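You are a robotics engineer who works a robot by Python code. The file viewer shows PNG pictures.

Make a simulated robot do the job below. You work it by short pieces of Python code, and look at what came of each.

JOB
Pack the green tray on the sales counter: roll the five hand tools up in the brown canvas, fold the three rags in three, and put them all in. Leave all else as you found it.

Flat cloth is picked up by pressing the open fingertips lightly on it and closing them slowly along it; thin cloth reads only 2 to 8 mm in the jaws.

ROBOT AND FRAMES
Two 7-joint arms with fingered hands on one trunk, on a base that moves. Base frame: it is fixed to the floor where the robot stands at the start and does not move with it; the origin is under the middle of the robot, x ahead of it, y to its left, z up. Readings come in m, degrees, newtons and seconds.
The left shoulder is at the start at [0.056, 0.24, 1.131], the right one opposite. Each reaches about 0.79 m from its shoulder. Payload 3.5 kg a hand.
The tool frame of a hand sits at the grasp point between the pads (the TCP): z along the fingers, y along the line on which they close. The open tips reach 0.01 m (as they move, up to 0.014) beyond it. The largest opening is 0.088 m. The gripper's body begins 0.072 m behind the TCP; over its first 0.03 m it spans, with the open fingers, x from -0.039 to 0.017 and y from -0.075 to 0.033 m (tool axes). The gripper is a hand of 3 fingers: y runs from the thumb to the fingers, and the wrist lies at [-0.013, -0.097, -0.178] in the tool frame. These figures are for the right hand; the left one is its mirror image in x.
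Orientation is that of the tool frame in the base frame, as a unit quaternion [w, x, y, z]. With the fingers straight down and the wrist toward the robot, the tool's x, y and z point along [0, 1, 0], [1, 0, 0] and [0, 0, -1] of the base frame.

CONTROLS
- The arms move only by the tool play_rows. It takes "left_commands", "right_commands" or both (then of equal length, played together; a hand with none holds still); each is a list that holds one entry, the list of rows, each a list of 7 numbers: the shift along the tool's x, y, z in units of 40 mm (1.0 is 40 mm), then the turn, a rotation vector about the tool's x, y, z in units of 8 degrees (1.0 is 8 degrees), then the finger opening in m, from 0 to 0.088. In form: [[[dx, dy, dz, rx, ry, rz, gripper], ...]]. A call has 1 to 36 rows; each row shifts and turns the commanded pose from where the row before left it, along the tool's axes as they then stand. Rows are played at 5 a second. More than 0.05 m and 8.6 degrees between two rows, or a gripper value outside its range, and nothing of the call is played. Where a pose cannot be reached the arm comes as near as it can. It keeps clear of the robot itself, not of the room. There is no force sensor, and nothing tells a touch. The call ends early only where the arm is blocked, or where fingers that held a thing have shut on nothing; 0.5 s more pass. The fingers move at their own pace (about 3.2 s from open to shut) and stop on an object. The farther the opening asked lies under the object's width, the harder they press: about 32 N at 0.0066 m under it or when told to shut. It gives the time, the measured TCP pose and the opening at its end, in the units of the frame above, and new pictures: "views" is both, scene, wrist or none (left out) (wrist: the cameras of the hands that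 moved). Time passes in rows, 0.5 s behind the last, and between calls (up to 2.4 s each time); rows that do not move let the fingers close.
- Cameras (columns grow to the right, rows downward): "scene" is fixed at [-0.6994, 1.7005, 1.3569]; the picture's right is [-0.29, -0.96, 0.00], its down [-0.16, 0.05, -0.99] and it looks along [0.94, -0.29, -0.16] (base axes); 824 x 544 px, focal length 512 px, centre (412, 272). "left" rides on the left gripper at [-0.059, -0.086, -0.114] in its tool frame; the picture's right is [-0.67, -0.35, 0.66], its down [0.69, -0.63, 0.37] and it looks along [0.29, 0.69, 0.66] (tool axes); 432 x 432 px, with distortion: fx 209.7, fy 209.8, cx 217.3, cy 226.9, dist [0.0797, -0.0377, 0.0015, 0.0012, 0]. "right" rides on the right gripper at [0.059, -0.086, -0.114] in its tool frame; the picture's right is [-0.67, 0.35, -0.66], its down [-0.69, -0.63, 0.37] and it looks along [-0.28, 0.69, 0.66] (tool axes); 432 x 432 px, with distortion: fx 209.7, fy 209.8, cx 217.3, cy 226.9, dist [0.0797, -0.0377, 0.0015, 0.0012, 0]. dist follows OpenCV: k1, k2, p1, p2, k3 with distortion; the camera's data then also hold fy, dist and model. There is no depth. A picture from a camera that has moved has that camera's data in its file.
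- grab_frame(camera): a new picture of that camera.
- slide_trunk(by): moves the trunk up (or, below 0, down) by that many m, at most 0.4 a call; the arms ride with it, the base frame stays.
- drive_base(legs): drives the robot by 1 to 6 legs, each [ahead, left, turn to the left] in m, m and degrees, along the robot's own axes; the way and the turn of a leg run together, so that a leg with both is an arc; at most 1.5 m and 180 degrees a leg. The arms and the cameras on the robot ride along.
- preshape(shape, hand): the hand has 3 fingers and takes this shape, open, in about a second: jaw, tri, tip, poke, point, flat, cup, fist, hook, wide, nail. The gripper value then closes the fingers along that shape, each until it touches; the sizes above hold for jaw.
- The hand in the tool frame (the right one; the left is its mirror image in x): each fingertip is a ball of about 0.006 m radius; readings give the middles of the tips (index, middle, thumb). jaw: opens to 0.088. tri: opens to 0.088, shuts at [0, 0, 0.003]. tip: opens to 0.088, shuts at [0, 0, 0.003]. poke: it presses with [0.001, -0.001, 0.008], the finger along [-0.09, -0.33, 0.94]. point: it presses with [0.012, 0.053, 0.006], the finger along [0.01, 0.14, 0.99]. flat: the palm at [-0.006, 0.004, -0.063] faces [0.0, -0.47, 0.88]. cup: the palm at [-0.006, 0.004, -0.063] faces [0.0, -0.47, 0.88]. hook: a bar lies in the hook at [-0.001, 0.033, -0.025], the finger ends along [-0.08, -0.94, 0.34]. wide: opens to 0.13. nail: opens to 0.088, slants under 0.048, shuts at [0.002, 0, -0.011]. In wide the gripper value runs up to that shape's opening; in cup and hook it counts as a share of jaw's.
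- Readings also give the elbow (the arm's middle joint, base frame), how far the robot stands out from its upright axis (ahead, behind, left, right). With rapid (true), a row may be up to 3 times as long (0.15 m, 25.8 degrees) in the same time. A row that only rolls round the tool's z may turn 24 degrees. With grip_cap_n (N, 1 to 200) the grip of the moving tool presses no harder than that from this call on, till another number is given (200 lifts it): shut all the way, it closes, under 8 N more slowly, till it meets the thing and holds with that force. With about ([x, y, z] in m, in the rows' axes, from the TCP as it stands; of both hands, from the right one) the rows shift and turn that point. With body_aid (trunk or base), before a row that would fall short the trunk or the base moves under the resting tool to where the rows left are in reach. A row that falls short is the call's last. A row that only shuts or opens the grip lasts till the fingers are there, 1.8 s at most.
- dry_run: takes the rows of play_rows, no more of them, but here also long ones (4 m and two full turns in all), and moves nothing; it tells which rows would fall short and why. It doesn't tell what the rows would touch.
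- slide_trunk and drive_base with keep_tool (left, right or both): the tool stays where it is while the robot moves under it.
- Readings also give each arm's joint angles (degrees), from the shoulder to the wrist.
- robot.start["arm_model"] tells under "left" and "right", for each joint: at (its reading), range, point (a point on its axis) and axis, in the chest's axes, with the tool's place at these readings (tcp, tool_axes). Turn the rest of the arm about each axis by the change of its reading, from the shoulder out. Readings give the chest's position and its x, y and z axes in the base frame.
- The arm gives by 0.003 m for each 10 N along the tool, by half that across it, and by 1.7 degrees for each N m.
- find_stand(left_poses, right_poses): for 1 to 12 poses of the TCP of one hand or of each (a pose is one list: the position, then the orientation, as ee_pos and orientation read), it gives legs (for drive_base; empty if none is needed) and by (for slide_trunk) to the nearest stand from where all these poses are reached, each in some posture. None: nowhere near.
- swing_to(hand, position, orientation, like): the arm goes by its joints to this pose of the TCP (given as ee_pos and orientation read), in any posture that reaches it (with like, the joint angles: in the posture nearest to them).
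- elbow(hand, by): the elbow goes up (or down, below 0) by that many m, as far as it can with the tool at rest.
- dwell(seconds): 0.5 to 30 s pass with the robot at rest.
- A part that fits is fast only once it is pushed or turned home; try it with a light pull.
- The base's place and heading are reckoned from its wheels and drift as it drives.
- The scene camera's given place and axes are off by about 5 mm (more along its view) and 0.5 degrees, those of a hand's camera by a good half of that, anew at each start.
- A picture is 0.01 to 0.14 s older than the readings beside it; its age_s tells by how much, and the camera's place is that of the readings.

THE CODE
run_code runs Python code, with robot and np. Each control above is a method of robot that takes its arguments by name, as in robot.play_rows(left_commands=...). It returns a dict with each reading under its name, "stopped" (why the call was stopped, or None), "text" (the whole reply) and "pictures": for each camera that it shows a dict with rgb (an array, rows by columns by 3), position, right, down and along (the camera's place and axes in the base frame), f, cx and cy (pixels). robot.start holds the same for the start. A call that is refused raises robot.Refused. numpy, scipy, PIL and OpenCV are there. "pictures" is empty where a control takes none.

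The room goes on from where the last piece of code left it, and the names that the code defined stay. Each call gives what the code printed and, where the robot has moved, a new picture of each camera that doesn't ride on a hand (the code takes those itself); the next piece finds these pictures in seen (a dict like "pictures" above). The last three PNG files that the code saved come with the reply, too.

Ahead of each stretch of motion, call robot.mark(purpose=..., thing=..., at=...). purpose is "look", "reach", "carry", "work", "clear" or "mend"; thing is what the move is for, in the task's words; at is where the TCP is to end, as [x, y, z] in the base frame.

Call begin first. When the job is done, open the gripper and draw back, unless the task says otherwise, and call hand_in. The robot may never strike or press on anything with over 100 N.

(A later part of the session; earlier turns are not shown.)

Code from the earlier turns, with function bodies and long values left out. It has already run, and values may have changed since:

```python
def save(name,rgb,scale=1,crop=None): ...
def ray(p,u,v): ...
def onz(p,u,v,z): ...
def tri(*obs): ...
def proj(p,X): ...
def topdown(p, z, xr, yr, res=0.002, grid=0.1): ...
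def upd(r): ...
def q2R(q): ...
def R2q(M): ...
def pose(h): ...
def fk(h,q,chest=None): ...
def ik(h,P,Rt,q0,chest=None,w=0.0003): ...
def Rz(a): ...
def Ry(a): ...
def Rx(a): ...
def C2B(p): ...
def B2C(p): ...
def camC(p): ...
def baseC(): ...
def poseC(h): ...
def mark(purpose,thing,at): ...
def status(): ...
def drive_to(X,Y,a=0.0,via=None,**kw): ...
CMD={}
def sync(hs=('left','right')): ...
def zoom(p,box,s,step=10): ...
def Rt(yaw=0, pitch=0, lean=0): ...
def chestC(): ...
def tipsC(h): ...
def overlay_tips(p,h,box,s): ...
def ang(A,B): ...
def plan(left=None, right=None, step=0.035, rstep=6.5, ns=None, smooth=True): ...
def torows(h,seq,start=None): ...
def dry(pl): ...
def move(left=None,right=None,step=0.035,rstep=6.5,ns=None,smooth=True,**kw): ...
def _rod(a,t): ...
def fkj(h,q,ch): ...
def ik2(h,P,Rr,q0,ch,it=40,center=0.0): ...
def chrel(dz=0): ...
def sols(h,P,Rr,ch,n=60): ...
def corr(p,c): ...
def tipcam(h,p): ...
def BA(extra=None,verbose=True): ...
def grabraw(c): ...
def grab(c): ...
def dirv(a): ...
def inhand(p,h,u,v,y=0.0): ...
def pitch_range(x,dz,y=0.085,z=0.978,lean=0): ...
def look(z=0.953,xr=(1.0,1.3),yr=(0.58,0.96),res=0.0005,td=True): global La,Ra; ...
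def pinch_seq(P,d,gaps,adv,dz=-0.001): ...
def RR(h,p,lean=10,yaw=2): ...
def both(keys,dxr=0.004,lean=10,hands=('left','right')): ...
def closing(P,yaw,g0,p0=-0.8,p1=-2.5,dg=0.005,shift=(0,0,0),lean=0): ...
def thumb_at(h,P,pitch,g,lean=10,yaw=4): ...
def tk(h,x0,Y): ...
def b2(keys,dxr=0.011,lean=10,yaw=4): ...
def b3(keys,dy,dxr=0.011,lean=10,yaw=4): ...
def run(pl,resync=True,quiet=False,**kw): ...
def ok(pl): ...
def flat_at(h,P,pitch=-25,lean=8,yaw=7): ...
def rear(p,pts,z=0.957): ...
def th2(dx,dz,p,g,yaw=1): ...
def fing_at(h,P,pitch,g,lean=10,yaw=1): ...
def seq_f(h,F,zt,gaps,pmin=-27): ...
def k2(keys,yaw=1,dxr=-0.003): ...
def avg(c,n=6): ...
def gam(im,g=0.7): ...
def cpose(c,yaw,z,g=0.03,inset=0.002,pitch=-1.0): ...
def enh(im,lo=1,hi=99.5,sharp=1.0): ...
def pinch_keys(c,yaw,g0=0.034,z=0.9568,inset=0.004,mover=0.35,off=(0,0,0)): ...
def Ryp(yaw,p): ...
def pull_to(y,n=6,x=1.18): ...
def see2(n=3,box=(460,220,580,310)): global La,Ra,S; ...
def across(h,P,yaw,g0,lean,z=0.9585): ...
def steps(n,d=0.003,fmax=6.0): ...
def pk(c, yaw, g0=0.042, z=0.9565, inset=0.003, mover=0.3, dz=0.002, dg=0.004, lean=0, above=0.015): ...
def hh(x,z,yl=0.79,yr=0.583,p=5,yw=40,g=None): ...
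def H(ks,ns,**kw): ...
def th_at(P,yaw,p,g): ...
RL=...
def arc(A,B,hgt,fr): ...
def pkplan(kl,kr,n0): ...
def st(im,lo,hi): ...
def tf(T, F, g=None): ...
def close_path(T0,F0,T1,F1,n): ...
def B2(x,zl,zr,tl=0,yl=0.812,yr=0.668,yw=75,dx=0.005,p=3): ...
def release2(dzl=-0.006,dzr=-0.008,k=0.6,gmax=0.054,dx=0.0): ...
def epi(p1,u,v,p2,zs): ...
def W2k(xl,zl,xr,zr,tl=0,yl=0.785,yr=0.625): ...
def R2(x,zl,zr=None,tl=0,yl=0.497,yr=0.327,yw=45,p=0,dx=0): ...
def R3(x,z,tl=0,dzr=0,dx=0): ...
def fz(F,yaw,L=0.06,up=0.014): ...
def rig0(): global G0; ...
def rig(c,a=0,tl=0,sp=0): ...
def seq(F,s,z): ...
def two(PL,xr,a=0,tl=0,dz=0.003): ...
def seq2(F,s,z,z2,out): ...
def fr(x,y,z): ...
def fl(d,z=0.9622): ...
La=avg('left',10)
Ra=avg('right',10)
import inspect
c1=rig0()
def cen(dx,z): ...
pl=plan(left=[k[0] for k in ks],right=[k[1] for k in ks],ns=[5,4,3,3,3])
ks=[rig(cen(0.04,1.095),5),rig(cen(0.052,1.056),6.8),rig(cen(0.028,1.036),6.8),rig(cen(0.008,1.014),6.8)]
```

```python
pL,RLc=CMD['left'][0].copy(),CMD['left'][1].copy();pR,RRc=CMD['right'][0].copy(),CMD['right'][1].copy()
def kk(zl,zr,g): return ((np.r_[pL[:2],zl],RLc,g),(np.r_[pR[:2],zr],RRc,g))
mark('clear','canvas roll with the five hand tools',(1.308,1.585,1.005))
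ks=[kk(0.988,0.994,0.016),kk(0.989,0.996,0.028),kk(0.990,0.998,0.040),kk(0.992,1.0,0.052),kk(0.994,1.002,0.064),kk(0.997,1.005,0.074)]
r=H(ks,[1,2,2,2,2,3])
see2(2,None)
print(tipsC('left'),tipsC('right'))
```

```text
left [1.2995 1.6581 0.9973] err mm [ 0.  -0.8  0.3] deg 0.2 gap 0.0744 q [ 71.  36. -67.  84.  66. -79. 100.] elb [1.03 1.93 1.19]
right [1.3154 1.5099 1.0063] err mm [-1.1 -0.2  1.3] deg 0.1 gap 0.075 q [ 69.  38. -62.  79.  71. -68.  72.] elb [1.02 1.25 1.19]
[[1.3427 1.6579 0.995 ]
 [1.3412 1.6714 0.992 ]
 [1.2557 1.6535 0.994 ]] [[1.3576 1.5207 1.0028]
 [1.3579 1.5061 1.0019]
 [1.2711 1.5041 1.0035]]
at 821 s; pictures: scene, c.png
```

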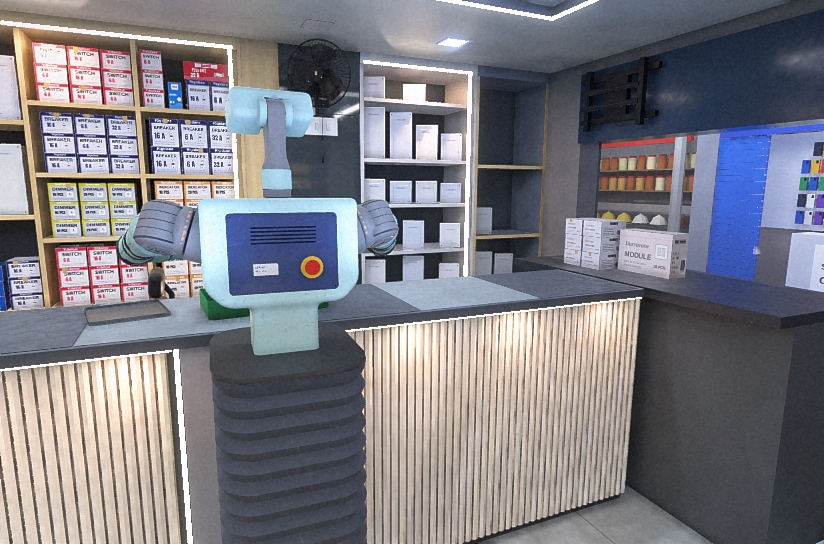

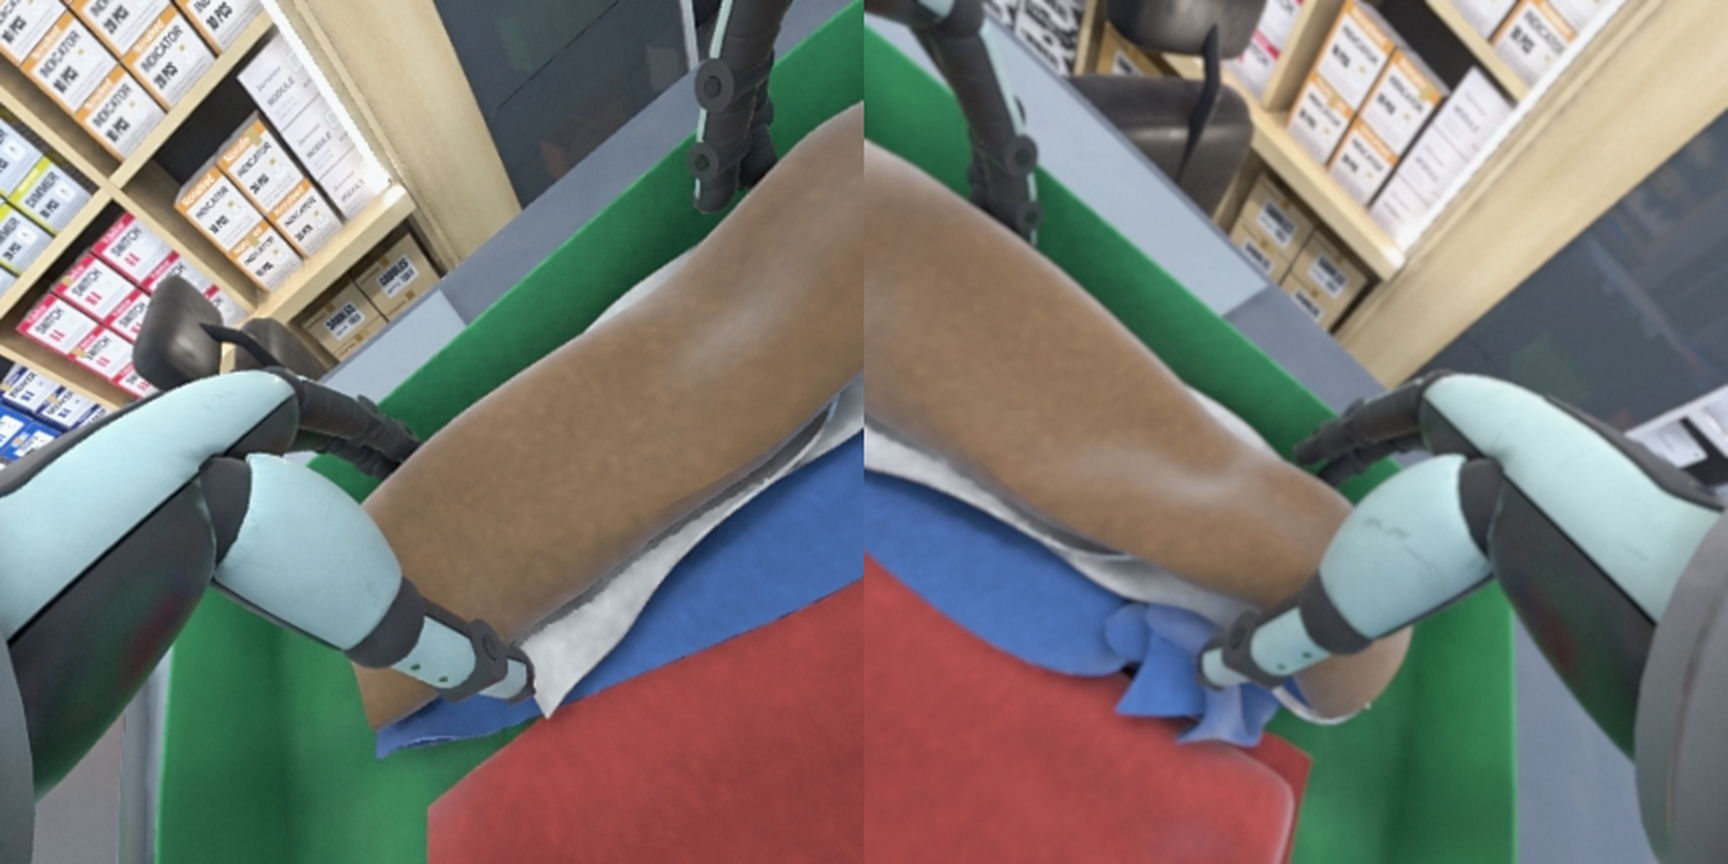

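```python
mark('clear','canvas roll with the five hand tools',(1.2,1.585,1.12))
kl=[(np.r_[pL[:2],1.045],RLc,0.08),((1.27,1.71,1.10),RL(-15,0,10),0.088),((1.22,1.79,1.11),RL(-50,0,15),0.088)]
kr=[(np.r_[pR[:2],1.05],RRc,0.08),((1.285,1.46,1.10),RL(25,0,10),0.088),((1.245,1.37,1.11),RL(60,0,15),0.088)]
pl=plan(left=kl,right=kr,ns=[3,5,6])
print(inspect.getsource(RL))
for h in pl:
    Rs=[CMD[h][1]]+[e[1] for e in pl[h]];print(max(ang(a,b) for a,b in zip(Rs,Rs[1:])))
if ok(pl):
    r=run(pl);see2(4,(190,275,350,330))
```

```text
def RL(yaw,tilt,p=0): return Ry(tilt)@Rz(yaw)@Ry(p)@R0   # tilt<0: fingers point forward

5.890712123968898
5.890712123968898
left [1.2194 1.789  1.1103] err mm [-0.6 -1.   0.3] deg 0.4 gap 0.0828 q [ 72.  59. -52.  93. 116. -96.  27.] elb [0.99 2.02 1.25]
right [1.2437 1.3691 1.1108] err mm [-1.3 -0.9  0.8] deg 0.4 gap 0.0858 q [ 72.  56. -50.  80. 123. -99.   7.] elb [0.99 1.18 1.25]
at 824 s; pictures: scene, c.png, a.png
```

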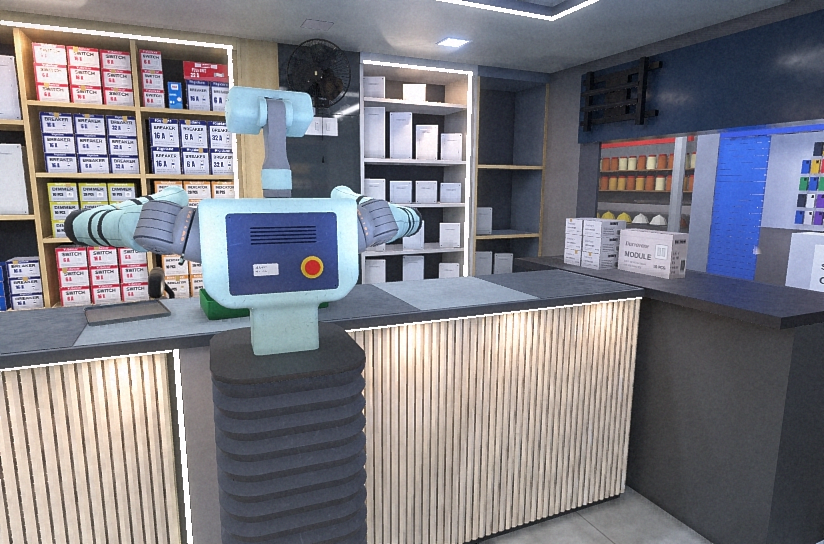

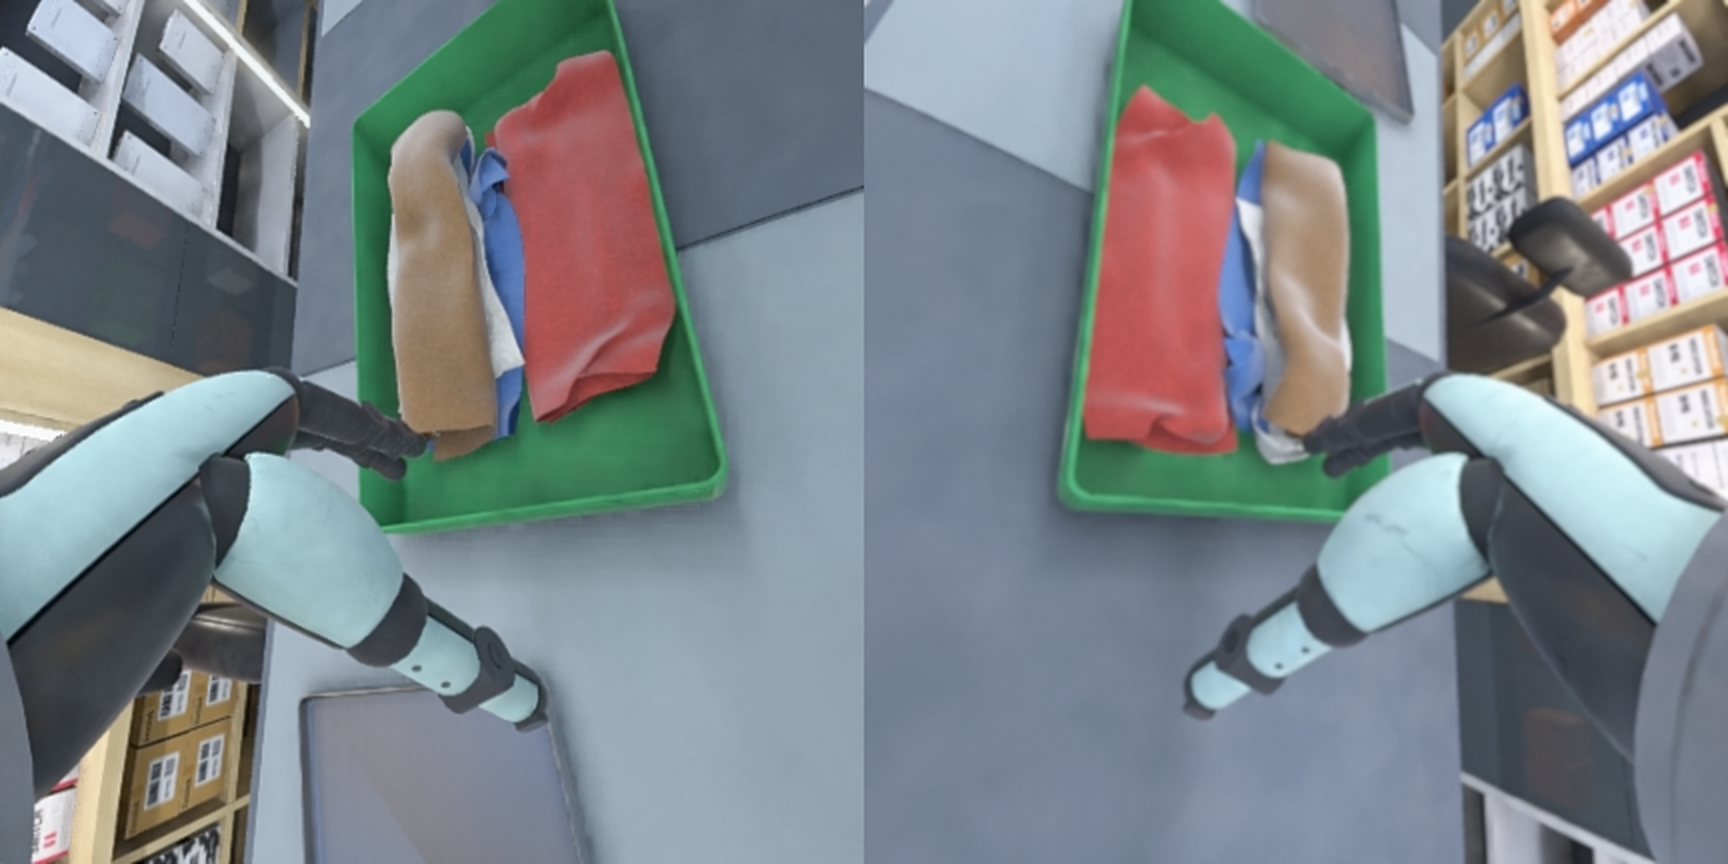

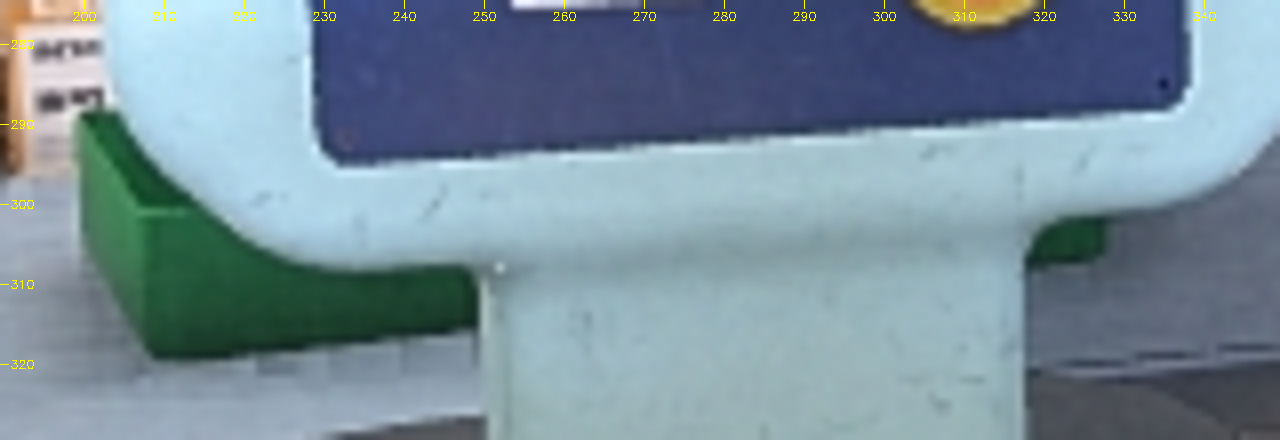

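```python
La,Ra=avg('left',8),avg('right',8)
save('a.png',np.hstack([zoom(La,(165,20,345,260),4),zoom(Ra,(95,20,275,260),4)]))
im=np.hstack([topdown(La,0.99,(1.12,1.42),(1.35,1.81),0.0006,0.05),topdown(Ra,0.99,(1.12,1.42),(1.35,1.81),0.0006,0.05)])
save('b.png',gam(im,0.8),1)
```

```text
at 824 s; pictures: a.png, b.png
```

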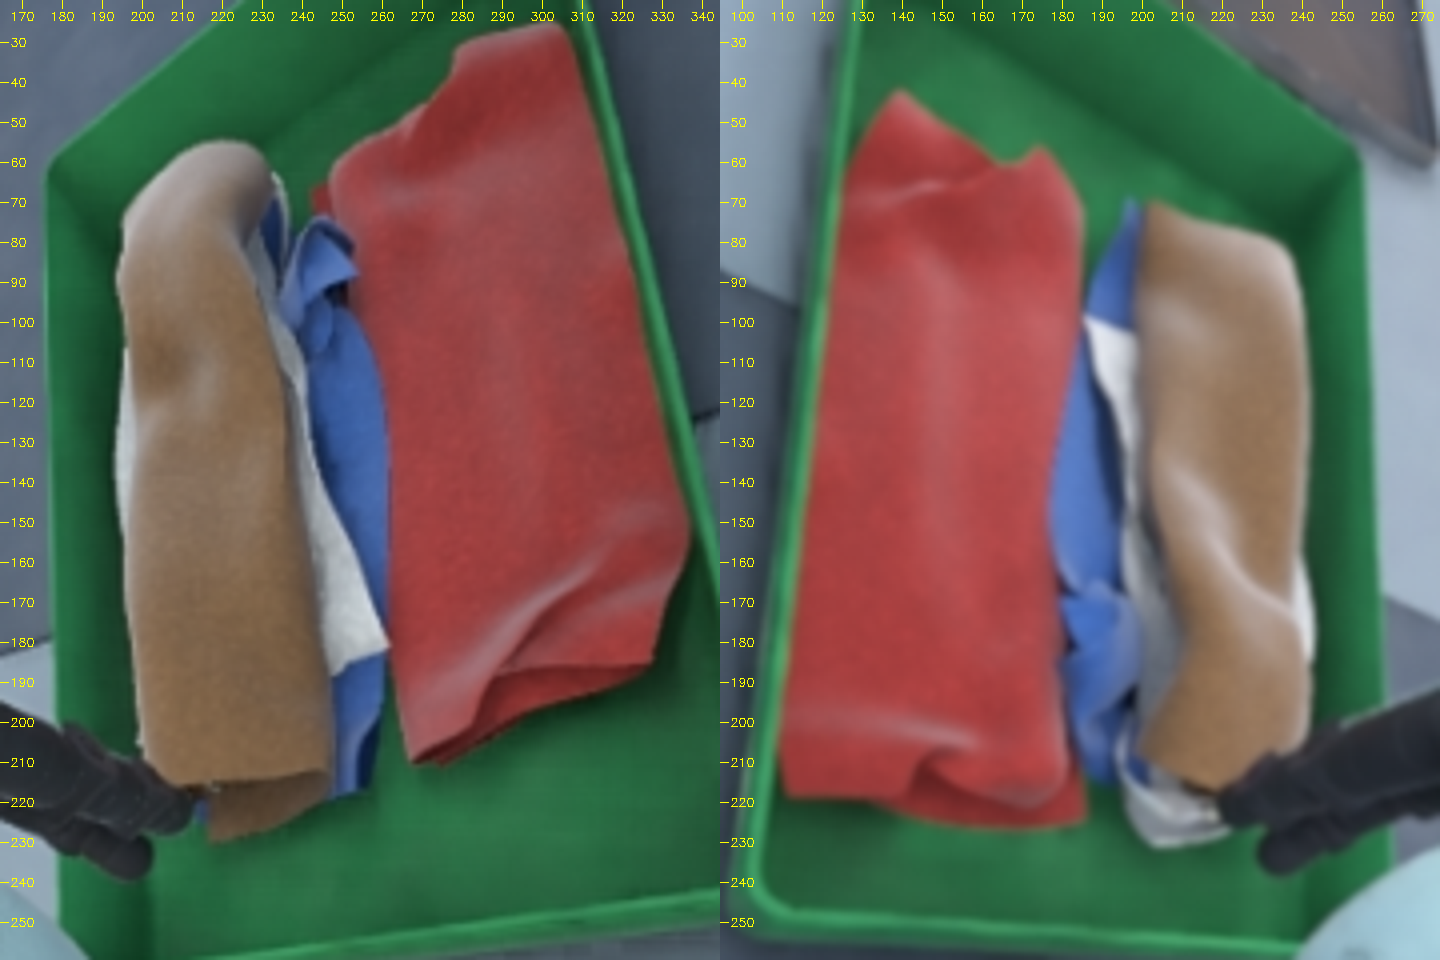

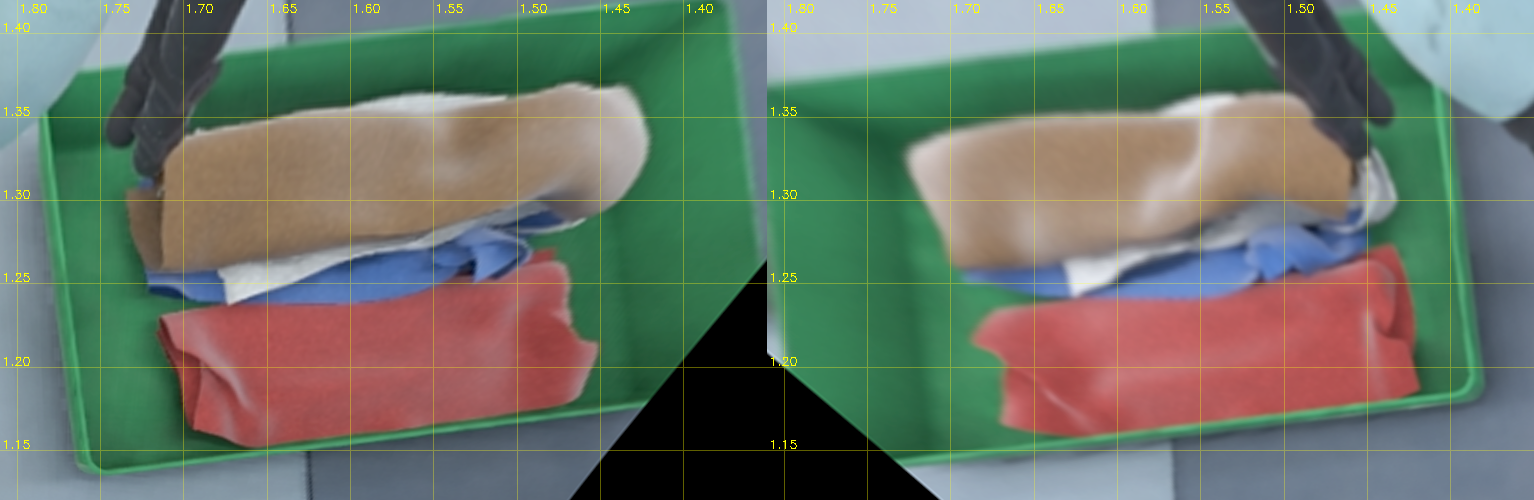

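```python
mark('clear','green tray',(1.10,1.585,1.13))
pl=plan(left=[((1.10,1.83,1.12),RL(-35,-12,15),0.088)],right=[((1.11,1.35,1.12),RL(40,-12,15),0.088)],ns=[6])
if ok(pl):
    r=run(pl);see2(4,None)
    print([np.round(tri((La,*a),(Ra,*b))[0],3) for a,b in []])
```

```text
left [1.0986 1.8296 1.121 ] err mm [-1.4 -0.4  1. ] deg 0.3 gap 0.0828 q [ 59.  86. -44. 134. 101. -81.  54.] elb [0.87 2.11 1.29]
right [1.108  1.3493 1.1216] err mm [-2.  -0.7  1.6] deg 0.3 gap 0.0858 q [ 58.  86. -43. 130. 104. -79.  42.] elb [0.86 1.08 1.29]
[]
at 827 s; pictures: scene, c.png
```

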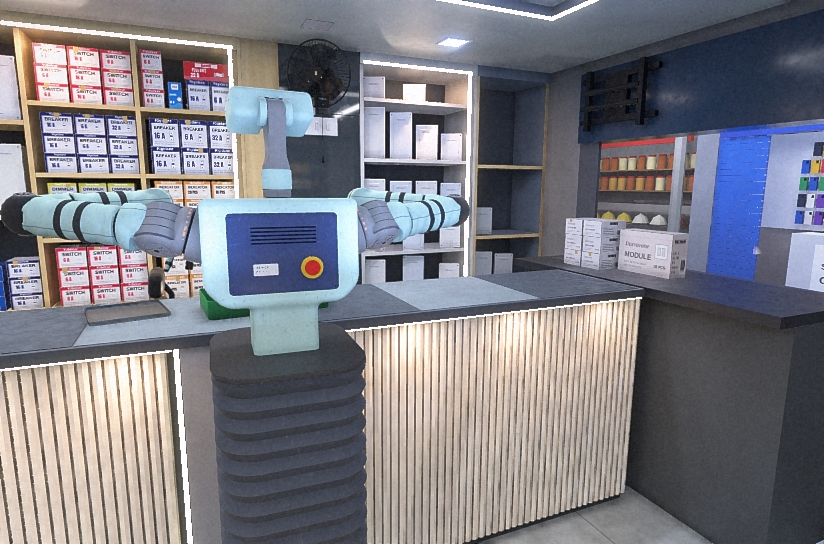

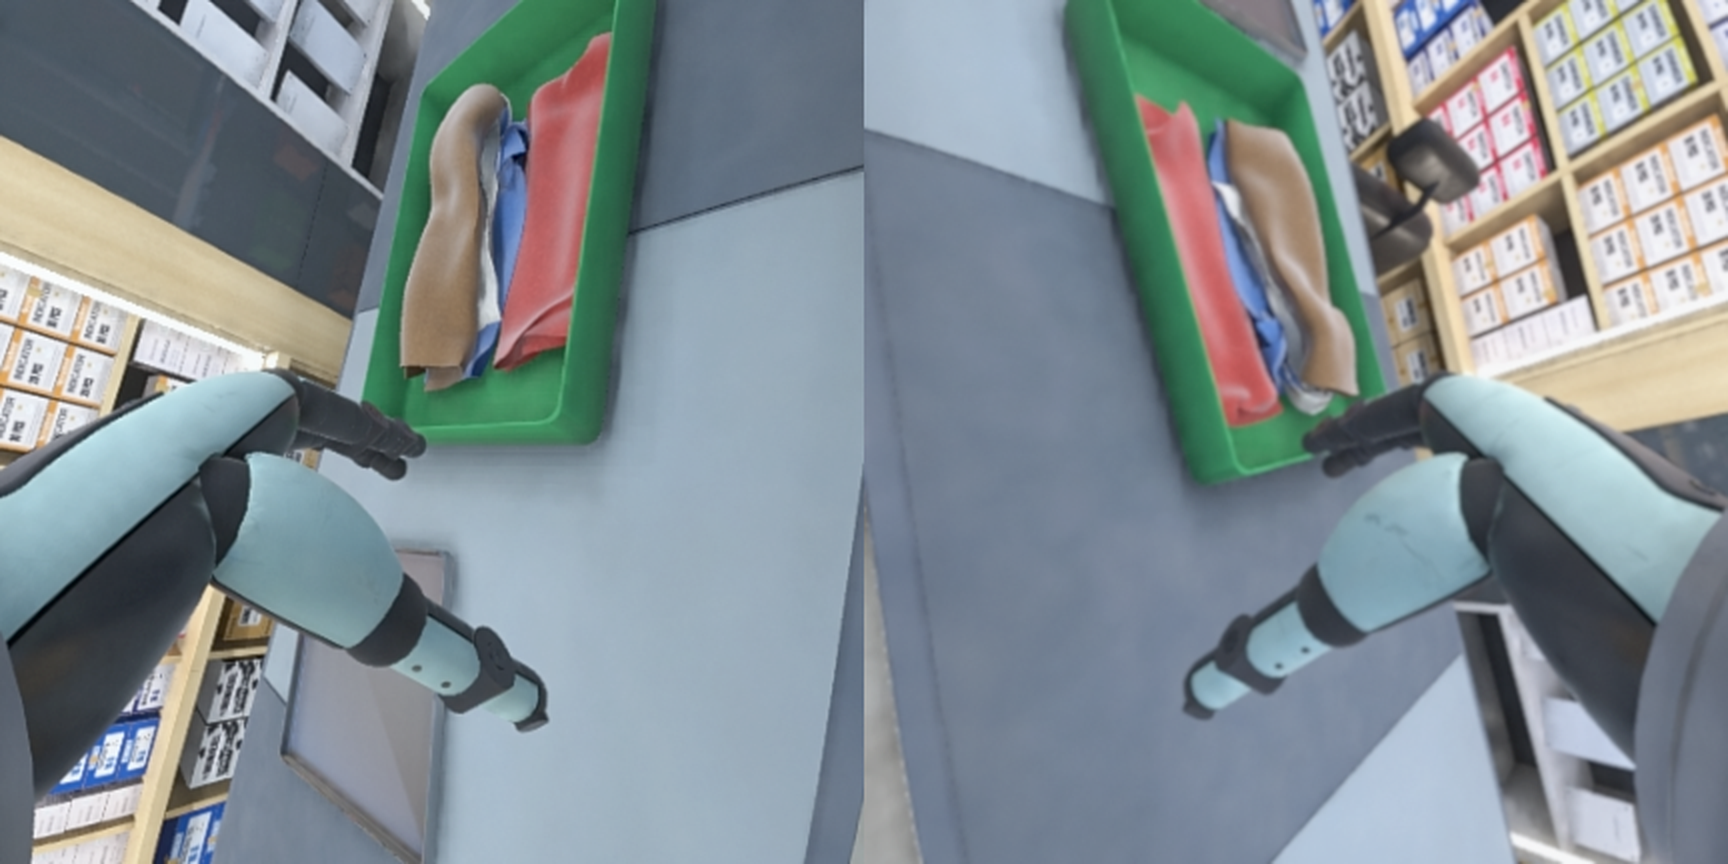

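Request:
hand_in()

```text
Handed in.
```

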